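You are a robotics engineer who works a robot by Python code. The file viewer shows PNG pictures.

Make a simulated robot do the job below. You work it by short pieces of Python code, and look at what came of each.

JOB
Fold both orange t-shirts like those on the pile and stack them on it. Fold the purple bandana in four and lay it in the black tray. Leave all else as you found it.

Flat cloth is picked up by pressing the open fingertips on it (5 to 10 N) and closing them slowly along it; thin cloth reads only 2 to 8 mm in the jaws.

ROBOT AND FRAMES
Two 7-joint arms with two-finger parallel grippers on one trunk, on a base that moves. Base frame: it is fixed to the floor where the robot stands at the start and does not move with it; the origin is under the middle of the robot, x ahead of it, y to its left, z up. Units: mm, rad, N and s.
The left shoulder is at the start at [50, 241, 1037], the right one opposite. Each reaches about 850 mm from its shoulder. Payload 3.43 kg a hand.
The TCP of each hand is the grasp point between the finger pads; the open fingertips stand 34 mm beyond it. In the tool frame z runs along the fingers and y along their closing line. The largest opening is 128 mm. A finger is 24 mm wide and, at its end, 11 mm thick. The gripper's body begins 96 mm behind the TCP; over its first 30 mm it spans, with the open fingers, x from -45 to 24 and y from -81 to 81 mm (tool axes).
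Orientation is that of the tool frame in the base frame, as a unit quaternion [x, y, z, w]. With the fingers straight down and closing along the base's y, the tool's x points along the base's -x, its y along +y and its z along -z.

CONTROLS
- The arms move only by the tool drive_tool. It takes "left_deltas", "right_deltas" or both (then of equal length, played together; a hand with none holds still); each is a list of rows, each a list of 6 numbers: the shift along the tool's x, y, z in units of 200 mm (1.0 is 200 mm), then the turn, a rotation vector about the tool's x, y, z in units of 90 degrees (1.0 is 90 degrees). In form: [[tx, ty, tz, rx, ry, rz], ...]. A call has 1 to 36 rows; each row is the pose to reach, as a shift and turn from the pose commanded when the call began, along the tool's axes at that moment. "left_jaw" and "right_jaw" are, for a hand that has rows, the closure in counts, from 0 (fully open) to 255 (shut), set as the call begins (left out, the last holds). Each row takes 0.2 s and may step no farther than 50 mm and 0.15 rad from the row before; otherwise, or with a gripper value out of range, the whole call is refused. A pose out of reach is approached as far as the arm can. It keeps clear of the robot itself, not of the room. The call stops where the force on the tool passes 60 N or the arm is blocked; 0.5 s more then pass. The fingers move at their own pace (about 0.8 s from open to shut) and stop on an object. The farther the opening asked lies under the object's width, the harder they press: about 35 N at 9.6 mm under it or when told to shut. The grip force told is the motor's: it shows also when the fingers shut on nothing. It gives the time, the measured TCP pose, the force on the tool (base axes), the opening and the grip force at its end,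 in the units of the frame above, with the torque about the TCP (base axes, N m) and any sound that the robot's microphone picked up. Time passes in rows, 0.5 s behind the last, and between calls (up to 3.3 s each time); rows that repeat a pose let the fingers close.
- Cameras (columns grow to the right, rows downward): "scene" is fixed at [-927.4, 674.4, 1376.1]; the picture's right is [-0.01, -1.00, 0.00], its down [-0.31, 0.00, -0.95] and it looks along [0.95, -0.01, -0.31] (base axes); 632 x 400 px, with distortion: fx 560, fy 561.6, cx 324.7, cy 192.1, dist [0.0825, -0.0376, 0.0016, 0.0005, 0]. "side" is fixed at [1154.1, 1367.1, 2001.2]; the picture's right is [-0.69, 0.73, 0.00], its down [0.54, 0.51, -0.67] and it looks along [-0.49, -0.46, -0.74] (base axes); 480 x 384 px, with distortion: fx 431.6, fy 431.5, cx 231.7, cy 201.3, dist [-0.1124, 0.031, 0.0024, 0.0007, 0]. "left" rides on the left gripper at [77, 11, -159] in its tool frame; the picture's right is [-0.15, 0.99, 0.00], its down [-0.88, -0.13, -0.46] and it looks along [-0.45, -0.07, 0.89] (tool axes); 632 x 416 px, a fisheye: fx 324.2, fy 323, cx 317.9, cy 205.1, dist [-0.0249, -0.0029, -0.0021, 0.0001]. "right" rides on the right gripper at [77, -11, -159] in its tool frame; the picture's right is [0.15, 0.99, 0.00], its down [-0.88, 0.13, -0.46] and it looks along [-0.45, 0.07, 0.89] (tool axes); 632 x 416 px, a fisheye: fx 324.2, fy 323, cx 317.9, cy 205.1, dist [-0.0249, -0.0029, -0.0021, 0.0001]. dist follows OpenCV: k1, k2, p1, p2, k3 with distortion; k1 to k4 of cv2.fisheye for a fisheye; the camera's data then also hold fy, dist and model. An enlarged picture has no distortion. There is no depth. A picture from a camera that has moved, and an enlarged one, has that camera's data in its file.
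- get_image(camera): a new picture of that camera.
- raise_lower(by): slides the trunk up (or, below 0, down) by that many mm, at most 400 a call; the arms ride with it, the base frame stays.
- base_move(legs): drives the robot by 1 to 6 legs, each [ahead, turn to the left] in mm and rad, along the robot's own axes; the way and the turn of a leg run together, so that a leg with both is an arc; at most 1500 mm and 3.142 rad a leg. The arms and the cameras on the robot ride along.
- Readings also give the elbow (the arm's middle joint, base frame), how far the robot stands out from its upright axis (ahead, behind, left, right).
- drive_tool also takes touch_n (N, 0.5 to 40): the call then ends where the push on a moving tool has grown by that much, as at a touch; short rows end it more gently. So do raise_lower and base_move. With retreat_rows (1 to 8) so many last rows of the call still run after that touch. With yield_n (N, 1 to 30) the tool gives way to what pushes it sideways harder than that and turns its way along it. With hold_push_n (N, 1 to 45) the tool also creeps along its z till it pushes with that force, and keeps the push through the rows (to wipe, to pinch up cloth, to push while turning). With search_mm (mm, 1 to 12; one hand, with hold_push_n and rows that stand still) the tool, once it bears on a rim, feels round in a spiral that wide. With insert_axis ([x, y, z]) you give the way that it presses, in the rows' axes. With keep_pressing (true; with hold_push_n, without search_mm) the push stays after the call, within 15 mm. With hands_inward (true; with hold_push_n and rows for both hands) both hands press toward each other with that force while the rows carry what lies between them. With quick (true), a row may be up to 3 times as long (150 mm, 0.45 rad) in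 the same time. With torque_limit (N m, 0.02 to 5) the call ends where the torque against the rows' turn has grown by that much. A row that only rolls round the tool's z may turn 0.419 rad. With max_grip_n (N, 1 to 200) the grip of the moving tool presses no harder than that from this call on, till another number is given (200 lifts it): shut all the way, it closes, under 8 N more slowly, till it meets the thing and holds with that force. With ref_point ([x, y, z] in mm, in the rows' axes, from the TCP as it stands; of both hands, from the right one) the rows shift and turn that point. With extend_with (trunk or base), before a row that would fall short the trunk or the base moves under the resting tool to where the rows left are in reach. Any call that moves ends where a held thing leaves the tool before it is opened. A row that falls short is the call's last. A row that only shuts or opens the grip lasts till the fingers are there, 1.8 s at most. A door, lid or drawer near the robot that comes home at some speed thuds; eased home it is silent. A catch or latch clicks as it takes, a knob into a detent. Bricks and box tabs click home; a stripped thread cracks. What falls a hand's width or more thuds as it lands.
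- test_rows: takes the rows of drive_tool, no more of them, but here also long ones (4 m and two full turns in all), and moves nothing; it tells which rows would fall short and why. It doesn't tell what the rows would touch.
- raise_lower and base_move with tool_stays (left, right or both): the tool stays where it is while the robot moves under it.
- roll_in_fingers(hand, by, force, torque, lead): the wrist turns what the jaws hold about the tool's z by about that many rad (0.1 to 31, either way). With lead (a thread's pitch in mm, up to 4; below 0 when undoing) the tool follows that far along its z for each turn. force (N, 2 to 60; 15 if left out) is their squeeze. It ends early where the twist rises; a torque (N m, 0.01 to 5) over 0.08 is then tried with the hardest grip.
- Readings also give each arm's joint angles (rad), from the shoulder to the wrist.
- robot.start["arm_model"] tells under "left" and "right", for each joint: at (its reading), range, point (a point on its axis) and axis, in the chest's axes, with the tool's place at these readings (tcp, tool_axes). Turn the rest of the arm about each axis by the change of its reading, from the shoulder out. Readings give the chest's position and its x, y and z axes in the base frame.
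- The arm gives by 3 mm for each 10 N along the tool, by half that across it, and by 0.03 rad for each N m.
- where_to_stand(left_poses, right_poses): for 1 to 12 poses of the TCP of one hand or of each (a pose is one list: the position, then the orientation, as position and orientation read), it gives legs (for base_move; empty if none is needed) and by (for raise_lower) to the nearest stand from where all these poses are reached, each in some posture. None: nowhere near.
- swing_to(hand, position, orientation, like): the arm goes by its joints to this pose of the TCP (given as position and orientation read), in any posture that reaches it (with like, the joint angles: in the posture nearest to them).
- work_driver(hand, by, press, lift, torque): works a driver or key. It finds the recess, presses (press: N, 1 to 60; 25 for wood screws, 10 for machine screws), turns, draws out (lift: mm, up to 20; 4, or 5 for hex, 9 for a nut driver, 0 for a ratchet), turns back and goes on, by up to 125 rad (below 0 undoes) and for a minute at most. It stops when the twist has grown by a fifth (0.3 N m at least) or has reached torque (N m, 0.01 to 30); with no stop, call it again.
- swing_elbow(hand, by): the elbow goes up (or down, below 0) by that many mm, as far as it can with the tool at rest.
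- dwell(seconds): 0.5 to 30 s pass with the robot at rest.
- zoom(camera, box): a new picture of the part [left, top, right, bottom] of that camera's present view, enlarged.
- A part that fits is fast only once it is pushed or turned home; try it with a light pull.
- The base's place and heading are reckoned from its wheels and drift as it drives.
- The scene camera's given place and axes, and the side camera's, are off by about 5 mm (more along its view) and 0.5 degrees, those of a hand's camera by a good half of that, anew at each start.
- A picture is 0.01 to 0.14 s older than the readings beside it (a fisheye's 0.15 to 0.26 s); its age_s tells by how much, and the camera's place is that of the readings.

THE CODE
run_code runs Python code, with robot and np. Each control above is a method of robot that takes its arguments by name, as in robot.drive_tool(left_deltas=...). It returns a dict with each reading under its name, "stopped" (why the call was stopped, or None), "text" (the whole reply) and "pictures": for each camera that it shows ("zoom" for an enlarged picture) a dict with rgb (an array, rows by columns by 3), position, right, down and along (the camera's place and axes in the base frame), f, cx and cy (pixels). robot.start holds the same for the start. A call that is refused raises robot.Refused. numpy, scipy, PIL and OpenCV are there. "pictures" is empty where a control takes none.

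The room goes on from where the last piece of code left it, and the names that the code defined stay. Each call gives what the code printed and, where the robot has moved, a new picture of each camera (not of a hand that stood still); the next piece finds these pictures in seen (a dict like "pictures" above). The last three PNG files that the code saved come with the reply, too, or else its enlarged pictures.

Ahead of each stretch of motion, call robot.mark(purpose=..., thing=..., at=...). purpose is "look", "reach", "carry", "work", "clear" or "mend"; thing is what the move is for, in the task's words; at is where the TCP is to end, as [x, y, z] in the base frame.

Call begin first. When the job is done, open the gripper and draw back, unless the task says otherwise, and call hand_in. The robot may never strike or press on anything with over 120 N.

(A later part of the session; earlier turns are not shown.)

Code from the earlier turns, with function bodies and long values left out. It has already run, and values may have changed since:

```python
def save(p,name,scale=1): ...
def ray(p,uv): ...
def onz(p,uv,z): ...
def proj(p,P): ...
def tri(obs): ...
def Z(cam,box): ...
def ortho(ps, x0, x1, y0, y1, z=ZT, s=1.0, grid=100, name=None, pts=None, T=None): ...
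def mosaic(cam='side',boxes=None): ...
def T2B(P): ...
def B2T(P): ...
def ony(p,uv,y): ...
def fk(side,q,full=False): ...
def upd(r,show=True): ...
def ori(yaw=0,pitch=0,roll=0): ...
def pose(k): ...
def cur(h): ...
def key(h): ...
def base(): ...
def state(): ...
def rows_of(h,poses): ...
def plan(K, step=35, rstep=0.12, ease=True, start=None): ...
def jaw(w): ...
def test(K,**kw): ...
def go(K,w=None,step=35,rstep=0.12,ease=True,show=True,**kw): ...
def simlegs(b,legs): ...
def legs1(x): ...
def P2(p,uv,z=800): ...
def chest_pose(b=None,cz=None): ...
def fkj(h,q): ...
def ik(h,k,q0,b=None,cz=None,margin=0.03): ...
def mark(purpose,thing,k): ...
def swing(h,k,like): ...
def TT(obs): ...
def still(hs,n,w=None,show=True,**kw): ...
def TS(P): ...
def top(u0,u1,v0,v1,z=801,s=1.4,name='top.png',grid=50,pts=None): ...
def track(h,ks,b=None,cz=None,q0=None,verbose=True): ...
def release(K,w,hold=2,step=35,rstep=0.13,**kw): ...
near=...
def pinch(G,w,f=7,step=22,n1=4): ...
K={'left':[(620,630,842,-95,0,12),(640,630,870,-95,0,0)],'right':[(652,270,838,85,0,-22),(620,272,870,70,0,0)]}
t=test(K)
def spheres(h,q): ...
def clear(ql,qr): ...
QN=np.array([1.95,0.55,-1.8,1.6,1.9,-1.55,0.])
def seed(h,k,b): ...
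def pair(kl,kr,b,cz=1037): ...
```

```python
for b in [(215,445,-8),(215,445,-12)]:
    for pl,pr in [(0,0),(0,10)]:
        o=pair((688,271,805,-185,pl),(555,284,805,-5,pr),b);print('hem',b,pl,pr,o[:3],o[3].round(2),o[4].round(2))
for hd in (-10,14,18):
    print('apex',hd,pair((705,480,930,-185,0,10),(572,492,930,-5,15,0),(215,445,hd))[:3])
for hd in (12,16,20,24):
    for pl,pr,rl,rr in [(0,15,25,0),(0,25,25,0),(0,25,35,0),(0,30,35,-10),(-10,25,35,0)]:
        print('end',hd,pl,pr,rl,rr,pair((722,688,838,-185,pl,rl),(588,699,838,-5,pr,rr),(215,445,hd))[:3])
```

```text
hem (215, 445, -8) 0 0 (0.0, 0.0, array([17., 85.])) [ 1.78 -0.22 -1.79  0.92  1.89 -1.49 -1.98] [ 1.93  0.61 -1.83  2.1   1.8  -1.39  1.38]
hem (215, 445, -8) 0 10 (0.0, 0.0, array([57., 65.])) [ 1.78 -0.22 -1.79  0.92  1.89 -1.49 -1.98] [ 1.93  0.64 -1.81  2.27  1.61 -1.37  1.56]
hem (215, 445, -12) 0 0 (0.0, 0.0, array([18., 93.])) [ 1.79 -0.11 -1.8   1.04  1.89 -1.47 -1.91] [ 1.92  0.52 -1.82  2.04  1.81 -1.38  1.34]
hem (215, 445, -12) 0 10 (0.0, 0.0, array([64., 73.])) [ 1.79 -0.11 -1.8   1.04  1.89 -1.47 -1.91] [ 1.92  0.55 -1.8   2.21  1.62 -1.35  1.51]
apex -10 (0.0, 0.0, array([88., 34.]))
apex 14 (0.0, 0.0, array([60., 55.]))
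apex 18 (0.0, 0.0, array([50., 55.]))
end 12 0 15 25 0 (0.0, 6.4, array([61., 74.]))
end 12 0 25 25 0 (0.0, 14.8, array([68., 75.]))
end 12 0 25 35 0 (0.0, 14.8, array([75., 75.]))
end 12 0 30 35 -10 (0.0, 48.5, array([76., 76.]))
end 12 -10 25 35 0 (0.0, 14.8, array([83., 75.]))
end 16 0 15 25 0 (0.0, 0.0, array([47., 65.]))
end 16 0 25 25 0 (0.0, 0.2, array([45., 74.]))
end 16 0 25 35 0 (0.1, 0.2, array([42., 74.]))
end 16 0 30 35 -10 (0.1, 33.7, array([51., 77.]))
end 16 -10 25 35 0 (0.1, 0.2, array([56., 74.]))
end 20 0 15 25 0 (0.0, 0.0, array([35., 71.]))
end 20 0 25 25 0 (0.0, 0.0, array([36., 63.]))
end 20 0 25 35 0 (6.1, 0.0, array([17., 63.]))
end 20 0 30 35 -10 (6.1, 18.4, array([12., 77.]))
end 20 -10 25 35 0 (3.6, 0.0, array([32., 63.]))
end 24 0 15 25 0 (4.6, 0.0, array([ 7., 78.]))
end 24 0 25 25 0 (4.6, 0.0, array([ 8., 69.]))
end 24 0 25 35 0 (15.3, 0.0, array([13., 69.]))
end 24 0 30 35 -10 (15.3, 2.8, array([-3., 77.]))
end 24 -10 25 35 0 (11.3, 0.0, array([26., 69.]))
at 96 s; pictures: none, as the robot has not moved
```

```python
_plan0=plan
def plan(K,step=35,rstep=0.12,ease=True,start=None):
    if start is None:
        start={}
        for h in K:
            k=key(h);y=K[h][0][3] if len(K[h][0])>3 else 0
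            k[3]+=360*round((y-k[3])/360);start[h]=k
    return _plan0(K,step,rstep,ease,start)
mark('reach','orange t-shirt',(688,268,845,-185))
r=upd(robot.base_move(legs=[[-22,-0.18]]))
K={'left':[(700,450,875,-140),(688,268,845,-185)],'right':[(555,240,865,25,3),(555,283,845,-5,6)]}
t=test(K)
if 'every row' in t['text']:
    r=go(K,w=36)
    near('left',680,270,z=806);near('right',560,280,z=806)
```

```text
t 97.0 stopped None base [221.1 442.1 -11.1] chest z 1036.4
  left [ 646.1  555.8  870.1 -105.7   -0.2    0.2] F [-0.5, 0.1, -0.1] w 22.5 g 0.0 q [2.021, 0.826, -1.763, 1.99, 1.899, -1.581, -0.518]
  right [561.9 207.3 870.4  59.7   0.   -0.2] F [0.0, -0.7, -0.1] w 21.9 g 0.0 q [2.016, 0.77, -1.735, 2.032, 1.918, -1.566, 0.002]
14 rows: every row is in reach
t 100.3 stopped None base [221.  442.1 -11.1] chest z 1035.9
  left [687.6 267.9 845.2 175.   -0.1  -0.2] F [-0.7, 0.8, -0.8] w 36.6 g 0.0 q [1.798, -0.136, -1.658, 0.997, 1.82, -1.599, -1.913]
  right [554.5 283.3 845.2  -4.9   5.8   0.1] F [1.4, -1.2, -0.1] w 35.7 g 0.0 q [2.096, 0.553, -1.838, 2.142, 1.861, -1.342, 1.401]
at 100 s; pictures: scene, right, left, side, left_o.png, right_o.png
```

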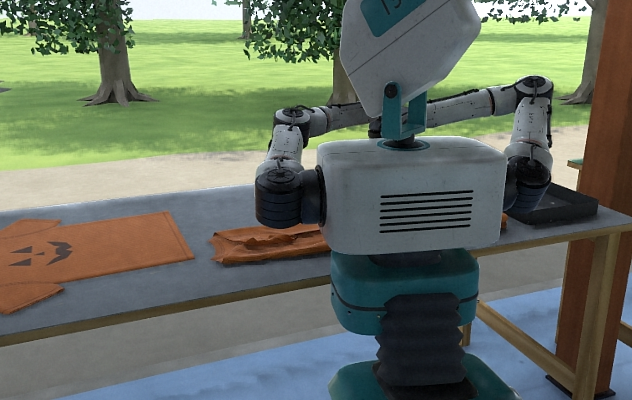

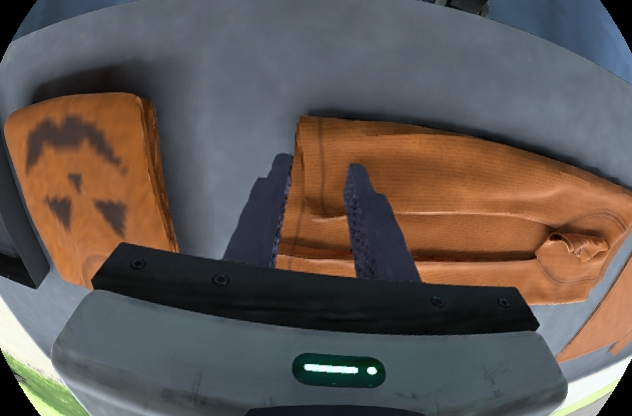

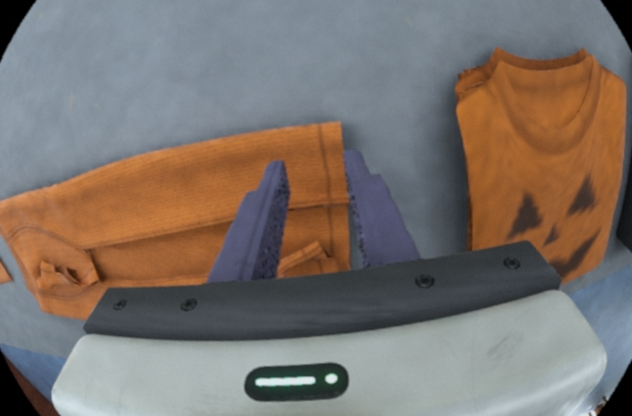

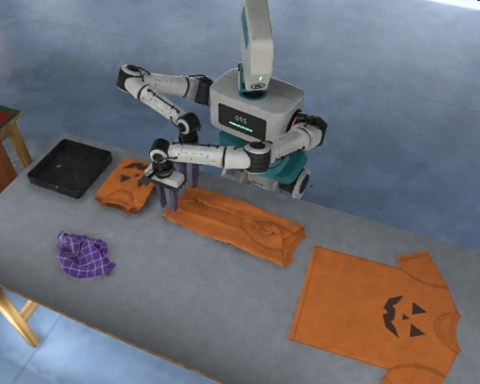

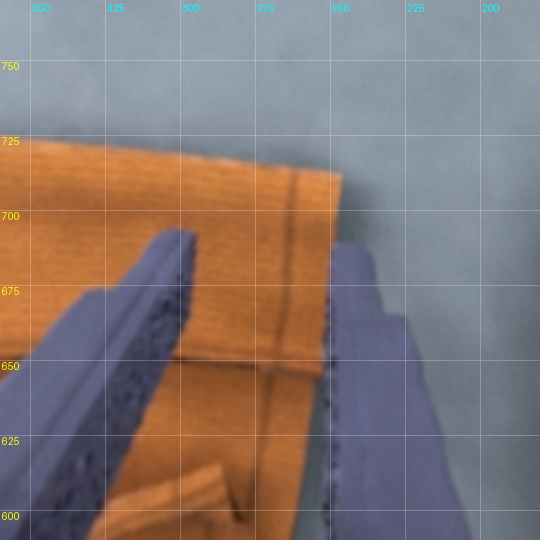

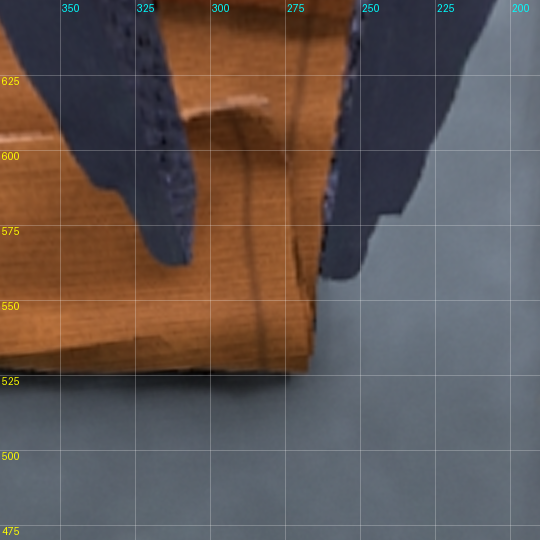

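```python
mark('reach','orange t-shirt',(690,272,808,-185))
r=pinch({'left':(690,272,808,-185),'right':(551,291,808,-5,4)},33)
save(Z('left',[230,100,410,230]),'a.png');save(Z('right',[230,100,410,230]),'b.png');_=top(450,850,200,800,z=808,s=1.8)
```

```text
pressed [(np.float64(805.4), 5.9), (np.float64(805.8), 6.7)]
t 104.6 stopped None base [221.  442.1 -11.1] chest z 1035.9
  left [690.4 271.9 804.8 175.2  -0.2   0.5] F [-1.3, 1.3, 6.8] w 3.6 g 28.1 q [1.723, -0.105, -1.679, 1.049, 1.765, -1.531, -1.892]
  right [550.9 290.8 806.1  -5.1   4.4   0.1] F [1.6, 0.4, 8.0] w 2.7 g 35.2 q [2.014, 0.517, -1.885, 2.149, 1.777, -1.288, 1.45]
at 105 s; pictures: scene, right, left, side, a.png, b.png, top.png
```

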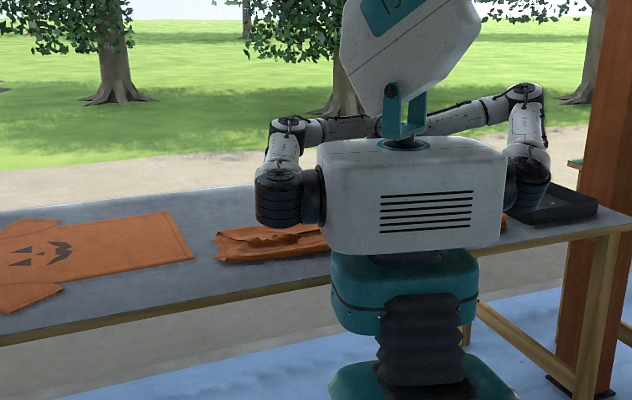

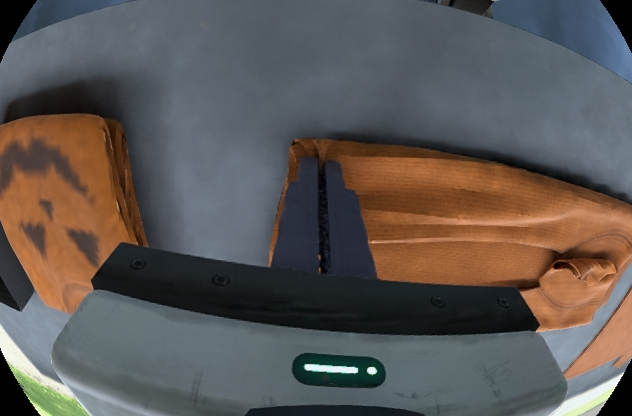

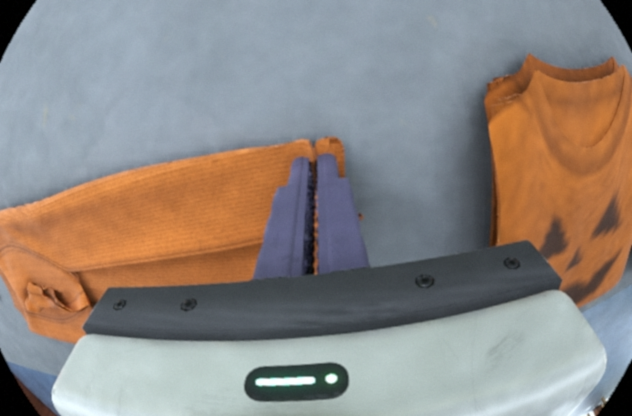

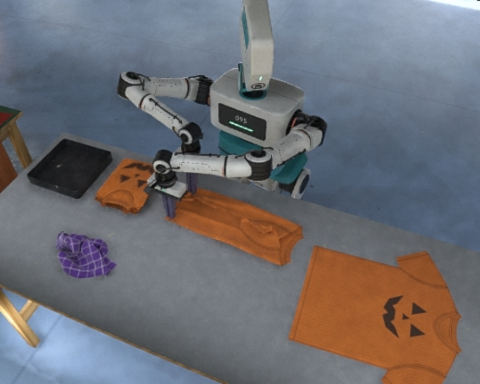

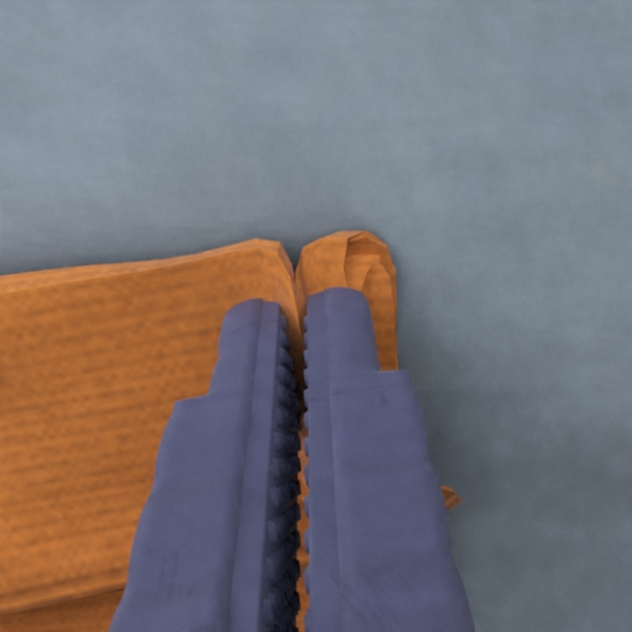

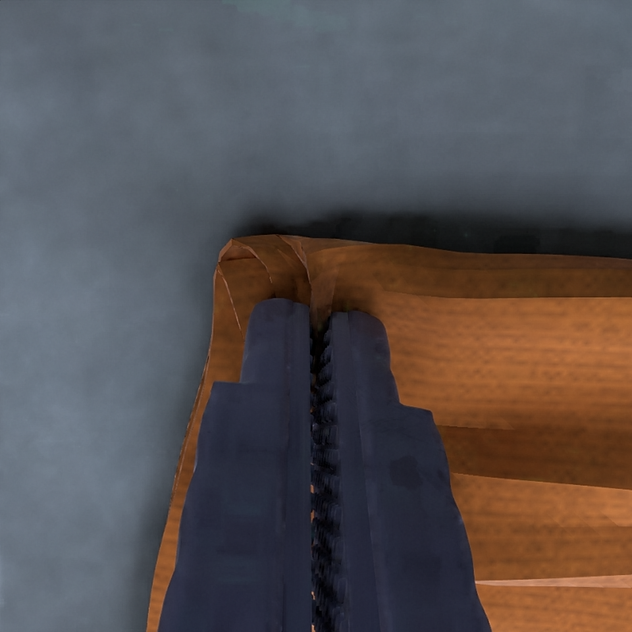

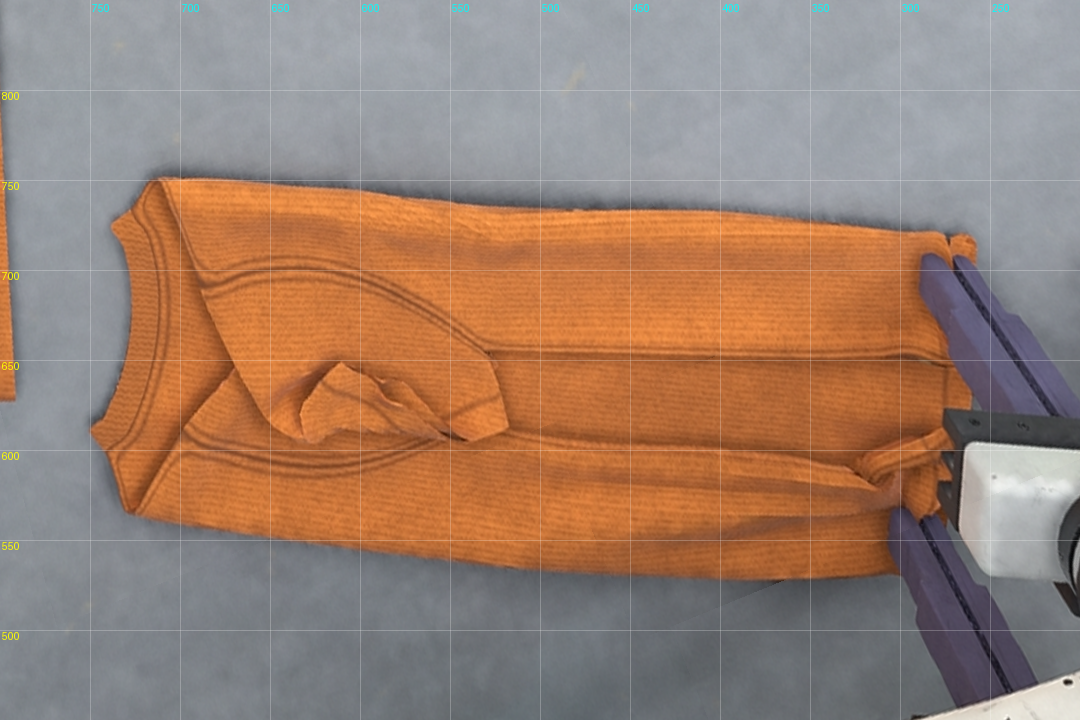

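```python
K={'left':[(691,285,860,-185,0,2),(697,355,940,-185,0,6),(705,465,975,-185,0,12)],
   'right':[(553,303,860,-5,6),(559,370,938,-5,10),(568,478,972,-5,12)]}
t=test(K)
mark('work','orange t-shirt',(722,671,840,-185,0,30))
if 'every row' in t['text']:
    r=go(K,step=25)
    _=top(450,850,200,800,z=808,s=1.8);save(Z('side',[170,150,320,270]),'a.png');save(Z('scene',[205,160,335,275]),'b.png')
```

```text
10 rows: every row is in reach
t 107.6 stopped None base [221.  442.1 -11.1] chest z 1036.8
  left [705.8 463.8 973.3 175.    0.4  11.5] F [-1.6, 0.5, 0.2] w 3.6 g 27.5 q [1.918, 0.576, -1.424, 1.51, 1.951, -1.737, -2.009]
  right [569.1 478.6 969.9  -4.7  11.8  -0.3] F [0.4, -1.2, -0.8] w 2.7 g 34.9 q [2.29, -0.059, -1.585, 1.588, 2.082, -1.504, 1.524]
at 111 s; pictures: scene, right, left, side, top.png, a.png, b.png
```

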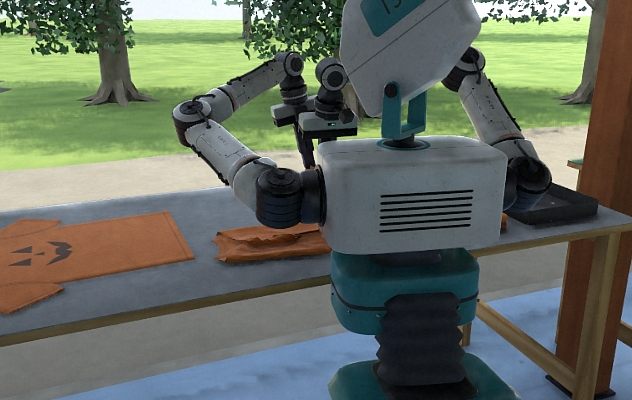

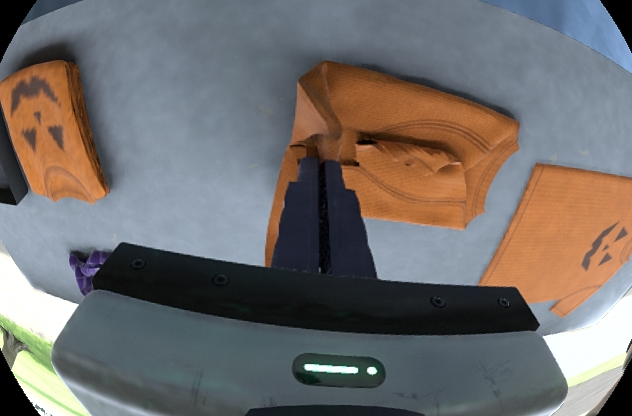

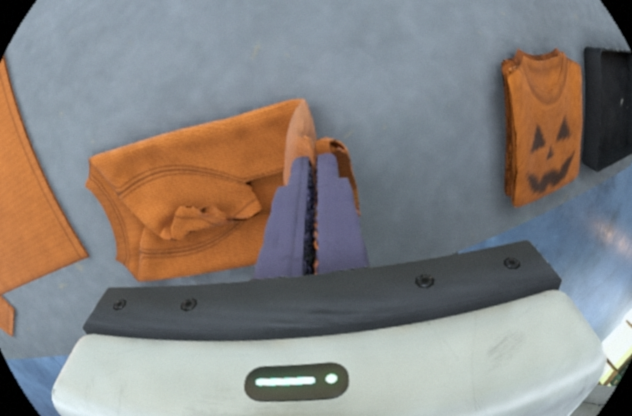

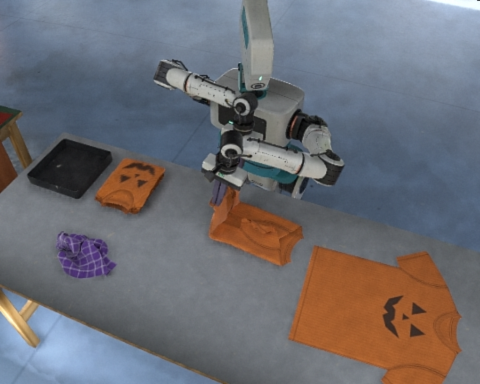

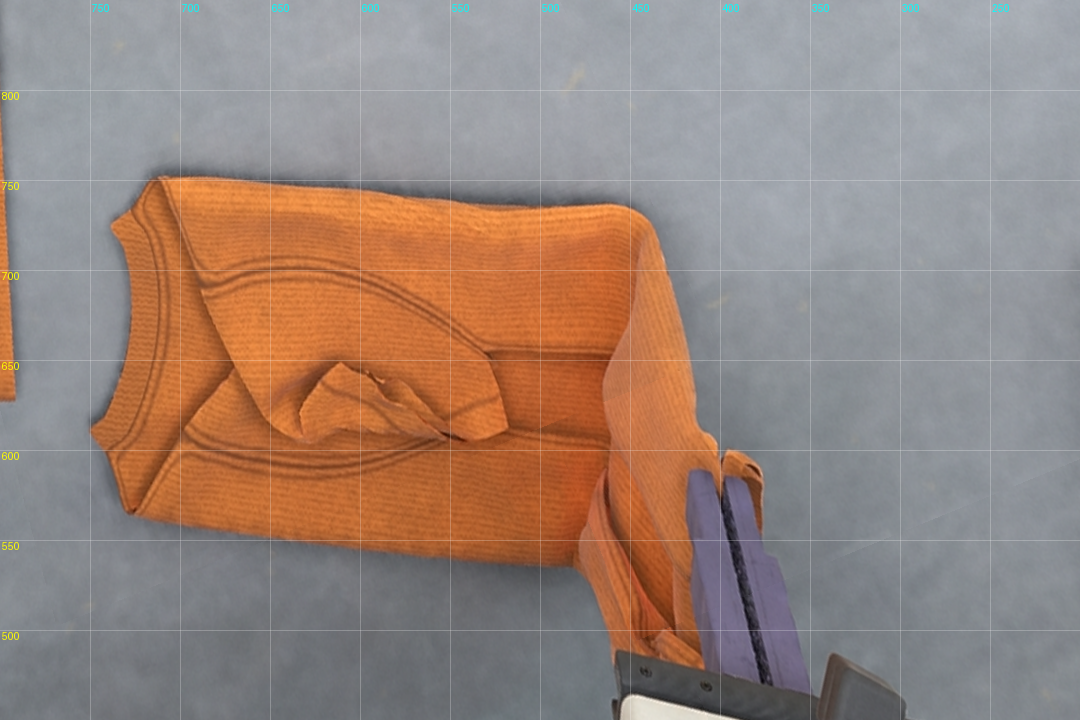

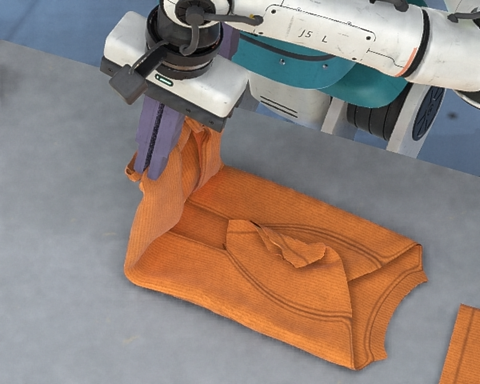

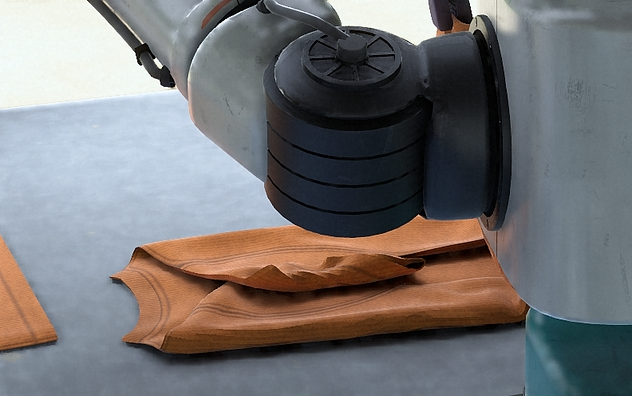

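```python
r=upd(robot.base_move(legs=[[0,0.47]],tool_stays='both'))
K={'left':[(714,560,958,-185,0,20),(720,632,900,-185,0,28),(722,668,845,-185,0,33)],
   'right':[(577,570,955,-5,15),(583,641,898,-5,17),(586,676,843,-5,18,-5)]}
t=test(K)
if 'every row' in t['text'] and not r['stopped']:
    r=go(K,step=25)
    _=top(450,850,300,800,z=812,s=1.8);save(Z('side',[200,170,320,270]),'a.png');save(Z('scene',[205,190,335,275]),'b.png')
```

```text
t 115.5 stopped None base [219.5 443.5  16.5] chest z 1036.8
  left [706.1 467.2 972.8 175.4   0.2  11.6] F [-1.5, 0.1, -0.7] w 3.6 g 27.8 q [1.922, -0.162, -1.414, 0.817, 1.929, -1.749, -2.433]
  right [568.9 480.4 969.3  -4.5  11.6  -0.1] F [0.7, -0.8, 0.1] w 2.7 g 34.7 q [2.374, 0.391, -1.703, 1.963, 2.133, -1.539, 1.862]
10 rows: right hand would fall short: row 10 (row 10: the arm would meet the robot's body; short by 13.0 mm and 0.017 rad; the last pose is in reach with the trunk moved by 50.0 mm; with extend_with the robot looks for a place from which the rows are in reach)
at 116 s; pictures: scene, left, side
```

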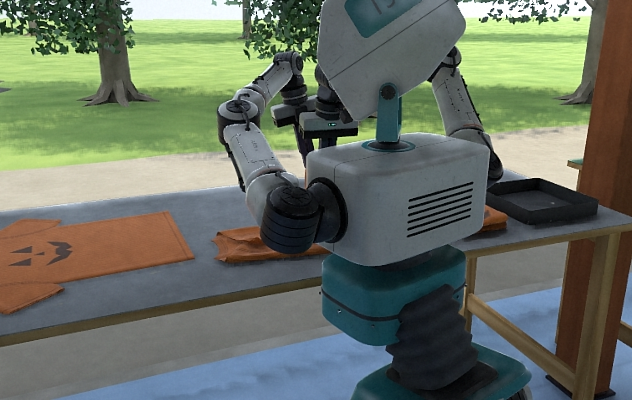

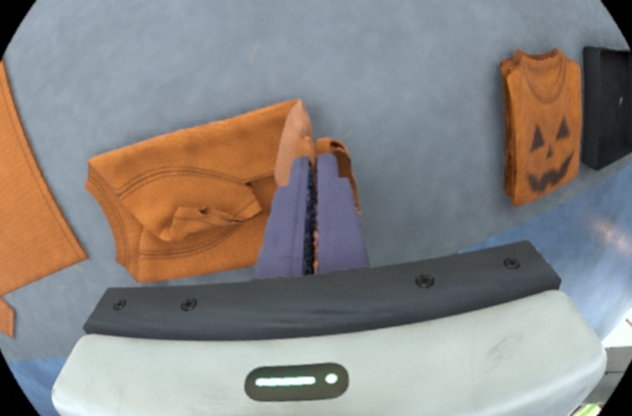

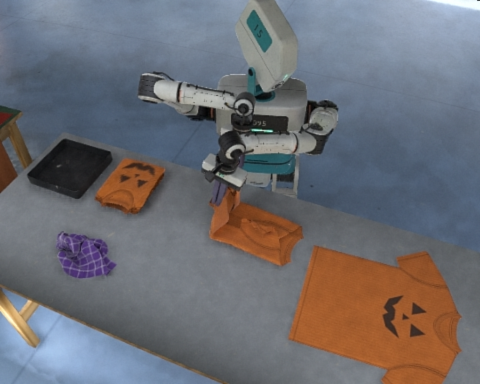

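```python
ok=None
for pr,rr in [(10,0),(5,0),(14,0),(10,5),(10,10)]:
    K={'left':[(714,560,958,-185,0,20),(720,632,900,-185,0,28),(722,668,845,-185,0,33)],
       'right':[(577,570,955,-5,12),(583,641,898,-5,pr,rr/2),(586,676,843,-5,pr,rr)]}
    t=test(K)
    if 'every row' in t['text']: ok=K;print(pr,rr);break
if ok:
    r=go(K,step=25)
    _=top(450,850,300,800,z=812,s=1.8);save(Z('side',[200,170,320,270]),'a.png');save(Z('scene',[205,190,335,275]),'b.png')
```

```text
10 rows: every row is in reach
10 0
t 118.7 stopped None base [219.5 443.5  16.5] chest z 1040.5
  left [722.1 667.8 844.7 174.8  -0.2  32.8] F [-2.8, 0.0, 0.7] w 3.6 g 27.3 q [1.501, 0.429, -1.306, 1.019, 1.951, -1.607, -2.894]
  right [586.1 675.9 842.9  -4.8  10.2   0.1] F [1.3, -0.6, 0.6] w 2.7 g 35.3 q [2.046, -0.232, -1.859, 1.342, 1.951, -1.368, 1.845]
at 121 s; pictures: scene, right, left, side, top.png, a.png, b.png
```

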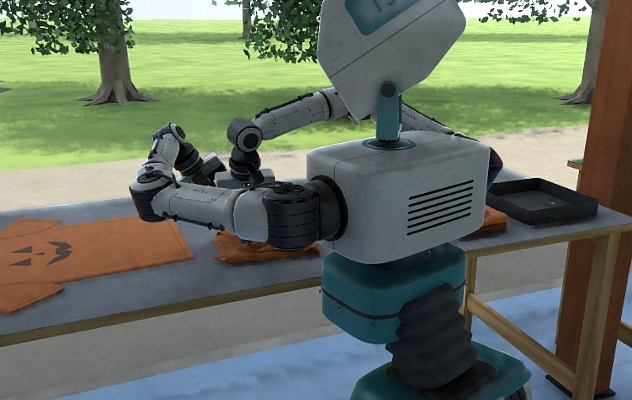

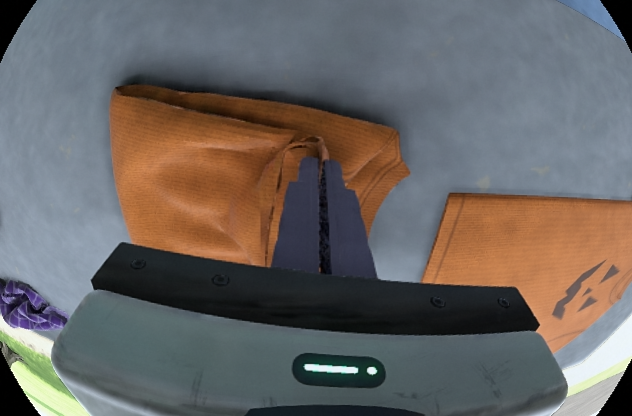

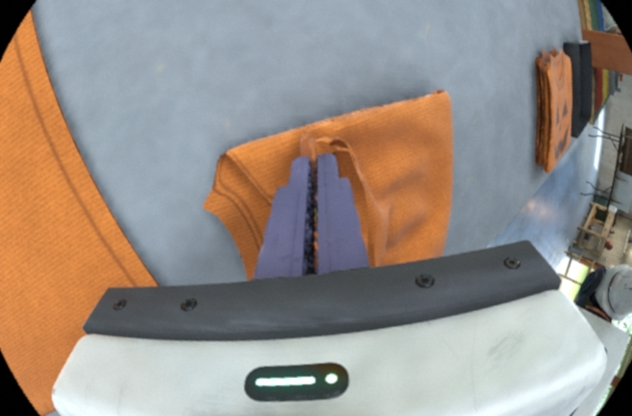

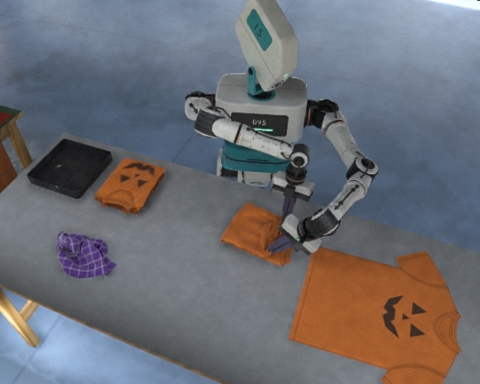

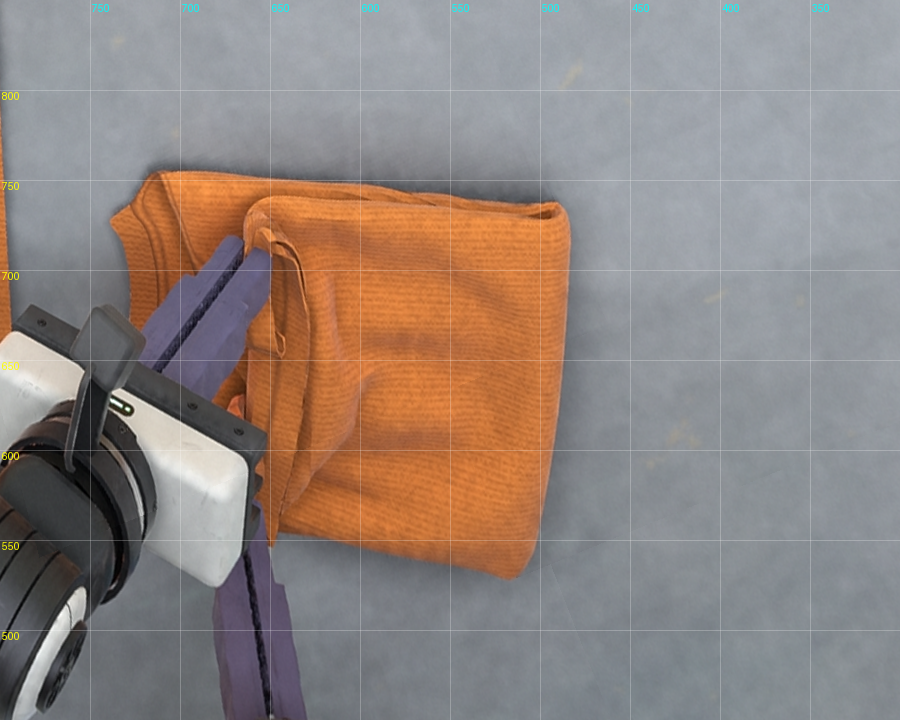

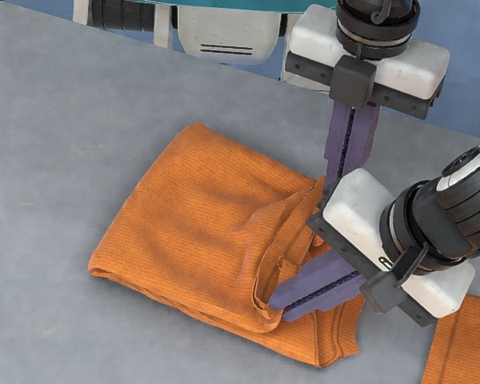

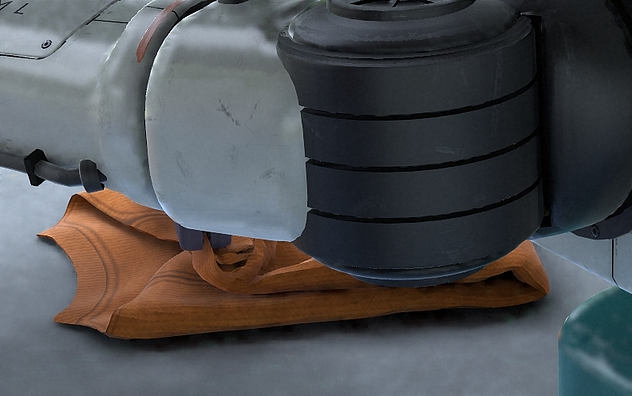

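```python
K={'left':[(724,690,852,-185,0,30),(722,700,890,-185,0,15)],'right':[(588,694,852,-5,8,4),(586,690,890,-5,10,4)]}
t=test(K)
mark('clear','orange t-shirt',K['left'][-1])
if 'every row' in t['text']:
    r=release(K,26,hold=3,step=20)
    _=top(450,850,300,800,z=812,s=1.8);save(Z('side',[200,170,320,270]),'a.png');save(Z('scene',[205,190,335,275]),'b.png')
```

```text
4 rows: every row is in reach
t 128.1 stopped None base [219.5 443.5  16.5] chest z 1037.2
  left [722.  700.6 890.3 175.6   0.3  15.4] F [-0.7, 0.3, -0.4] w 26.4 g 0.1 q [1.703, 0.379, -1.414, 1.038, 1.834, -1.728, -2.784]
  right [585.9 690.1 890.6  -5.2   9.9   4. ] F [-0.5, -0.2, -1.5] w 26.7 g 0.0 q [2.117, -0.206, -1.789, 1.309, 1.993, -1.393, 1.81]
at 128 s; pictures: scene, right, left, side, top.png, a.png, b.png
```

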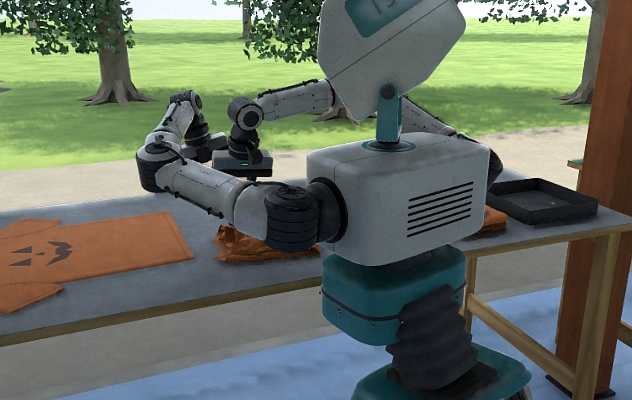

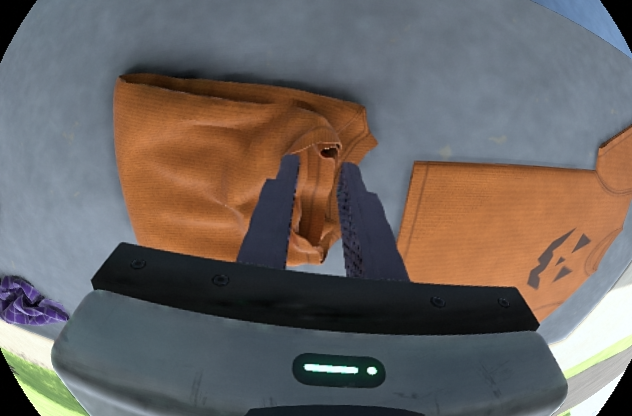

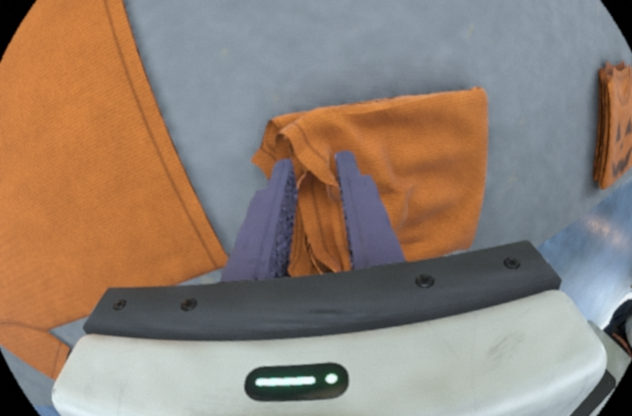

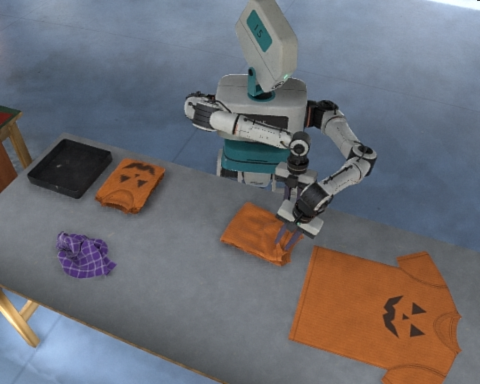

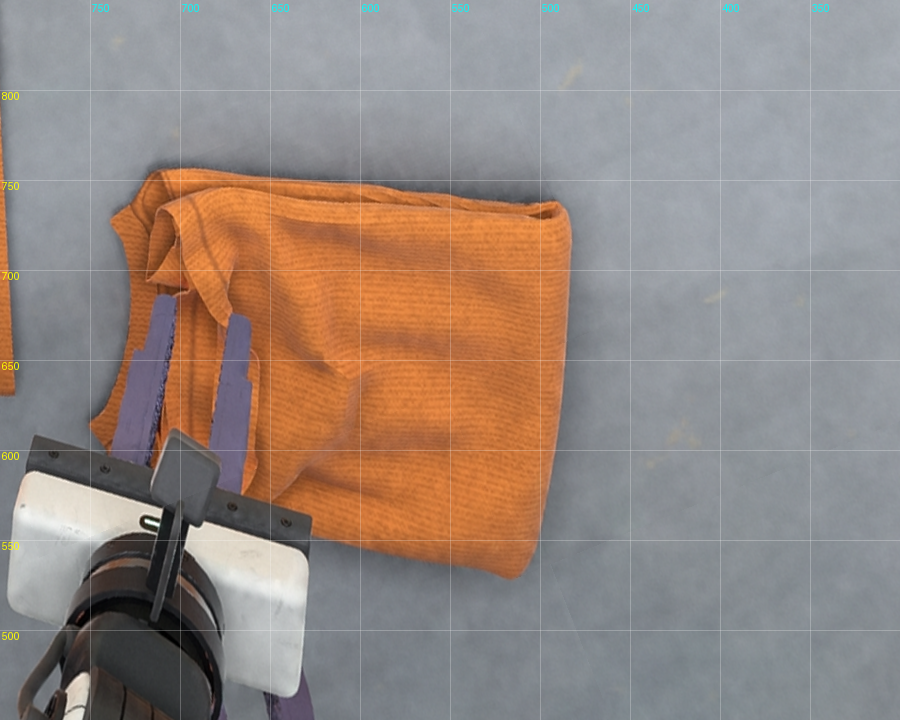

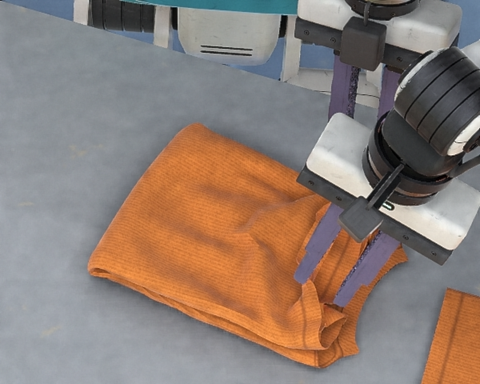

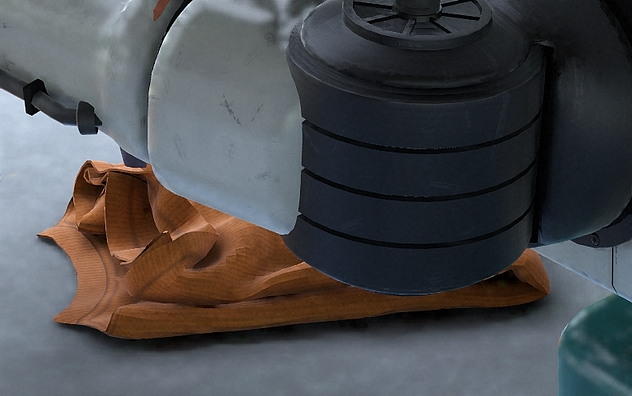

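```python
K={'left':[(712,600,895,-185,0,5),(703,497,858,-185,0,-13)],'right':[(576,600,895,-5,8,8),(566,512,858,-5,5,13)]}
t=test(K)
mark('reach','orange t-shirt',K['left'][-1])
if 'every row' in t['text']:
    r=go(K,w=44)
    near('left',680,590,z=815,R=160,s=2);near('right',600,590,z=815,R=160,s=2);save(Z('side',[200,180,320,276]),'a.png',1.5)
```

```text
9 rows: every row is in reach
t 130.7 stopped None base [219.5 443.5  16.5] chest z 1036.9
  left [701.5 496.5 857.5 174.7   0.  -13.3] F [-0.3, 1.5, 0.1] w 44.4 g 0.0 q [1.812, -0.297, -1.637, 0.918, 1.677, -1.773, -2.328]
  right [565.8 511.9 857.5  -4.9   5.   13.3] F [-0.3, -1.3, 0.7] w 44.7 g 0.0 q [2.173, 0.496, -1.861, 2.189, 1.843, -1.114, 1.977]
at 131 s; pictures: scene, right, left, side, left_o.png, right_o.png, a.png
```

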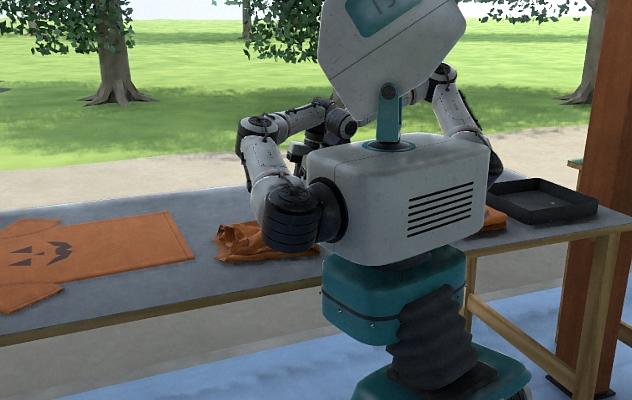

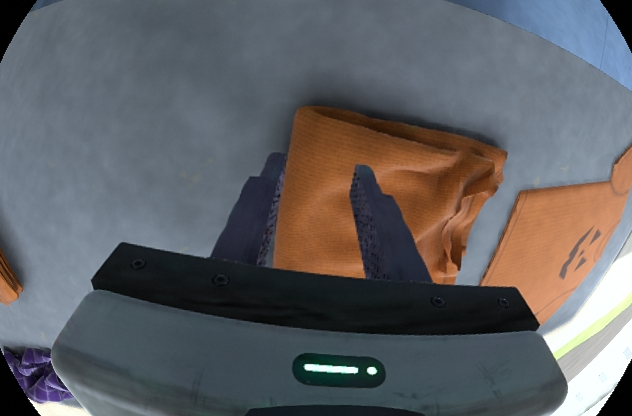

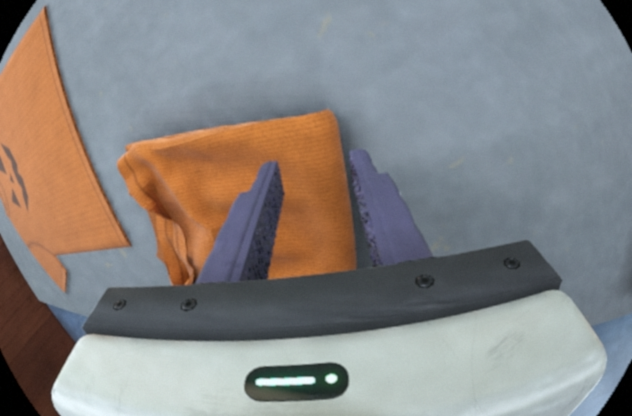

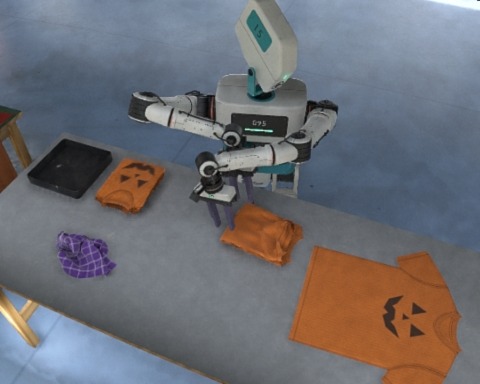

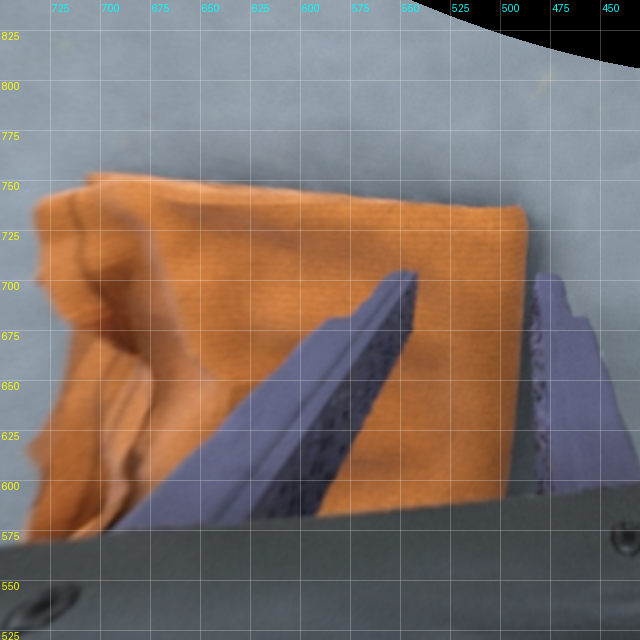

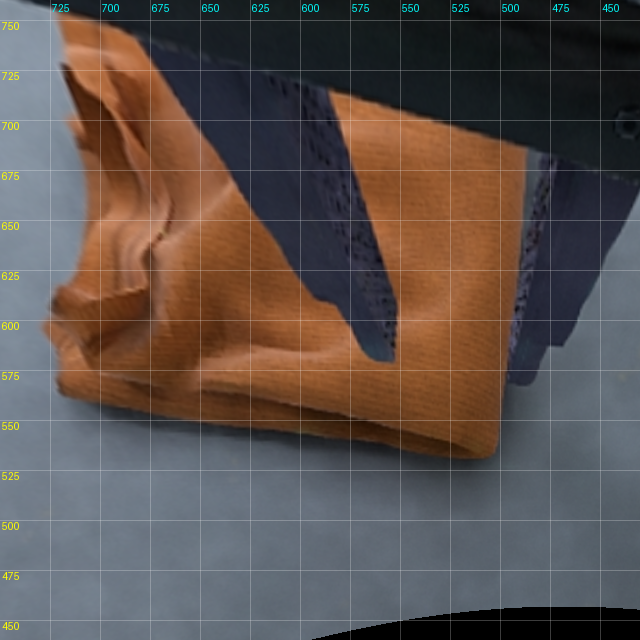

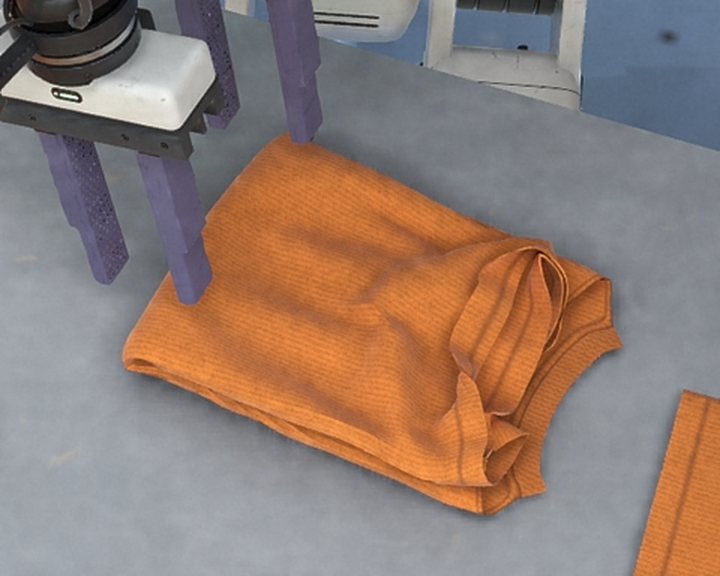

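```python
K={'left':[(704,610,858,-185,0,-5),(706,640,831,-185,0,0),(710,690,827,-185,0,0),(713,735,822,-185,0,0),(712,725,870,-185,0,0),(708,620,880,-185,0,-8),(703,502,858,-185,0,-13)],
   'right':[(594,620,858,-5,14,14),(598,648,832,-5,15,15),(602,698,827,-5,15,17),(605,742,822,-5,15,20),(603,732,870,-5,15,20),(585,630,880,-5,10,16),(566,515,858,-5,5,13)]}
t=test(K,step=25)
mark('work','orange t-shirt',K['left'][-1])
if 'every row' in t['text']:
    r=go(K,w=0,step=25)
    _=top(450,850,300,800,z=812,s=1.8);save(Z('side',[200,180,320,276]),'a.png',1.5);save(Z('scene',[205,190,335,275]),'b.png')
```

```text
24 rows: every row is in reach
t 135.9 stopped None base [219.5 443.5  16.5] chest z 1036.9
  left [703.  503.  857.9 175.1   0.1 -12.8] F [1.1, 0.8, -0.6] w 0.0 g 17.5 q [1.808, -0.274, -1.628, 0.934, 1.672, -1.773, -2.328]
  right [566.7 515.2 858.2  -5.    4.9  12.9] F [-1.1, -1.5, 1.0] w 0.0 g 16.5 q [2.14, 0.489, -1.829, 2.169, 1.836, -1.147, 1.983]
at 136 s; pictures: scene, right, left, side, top.png, a.png, b.png
```

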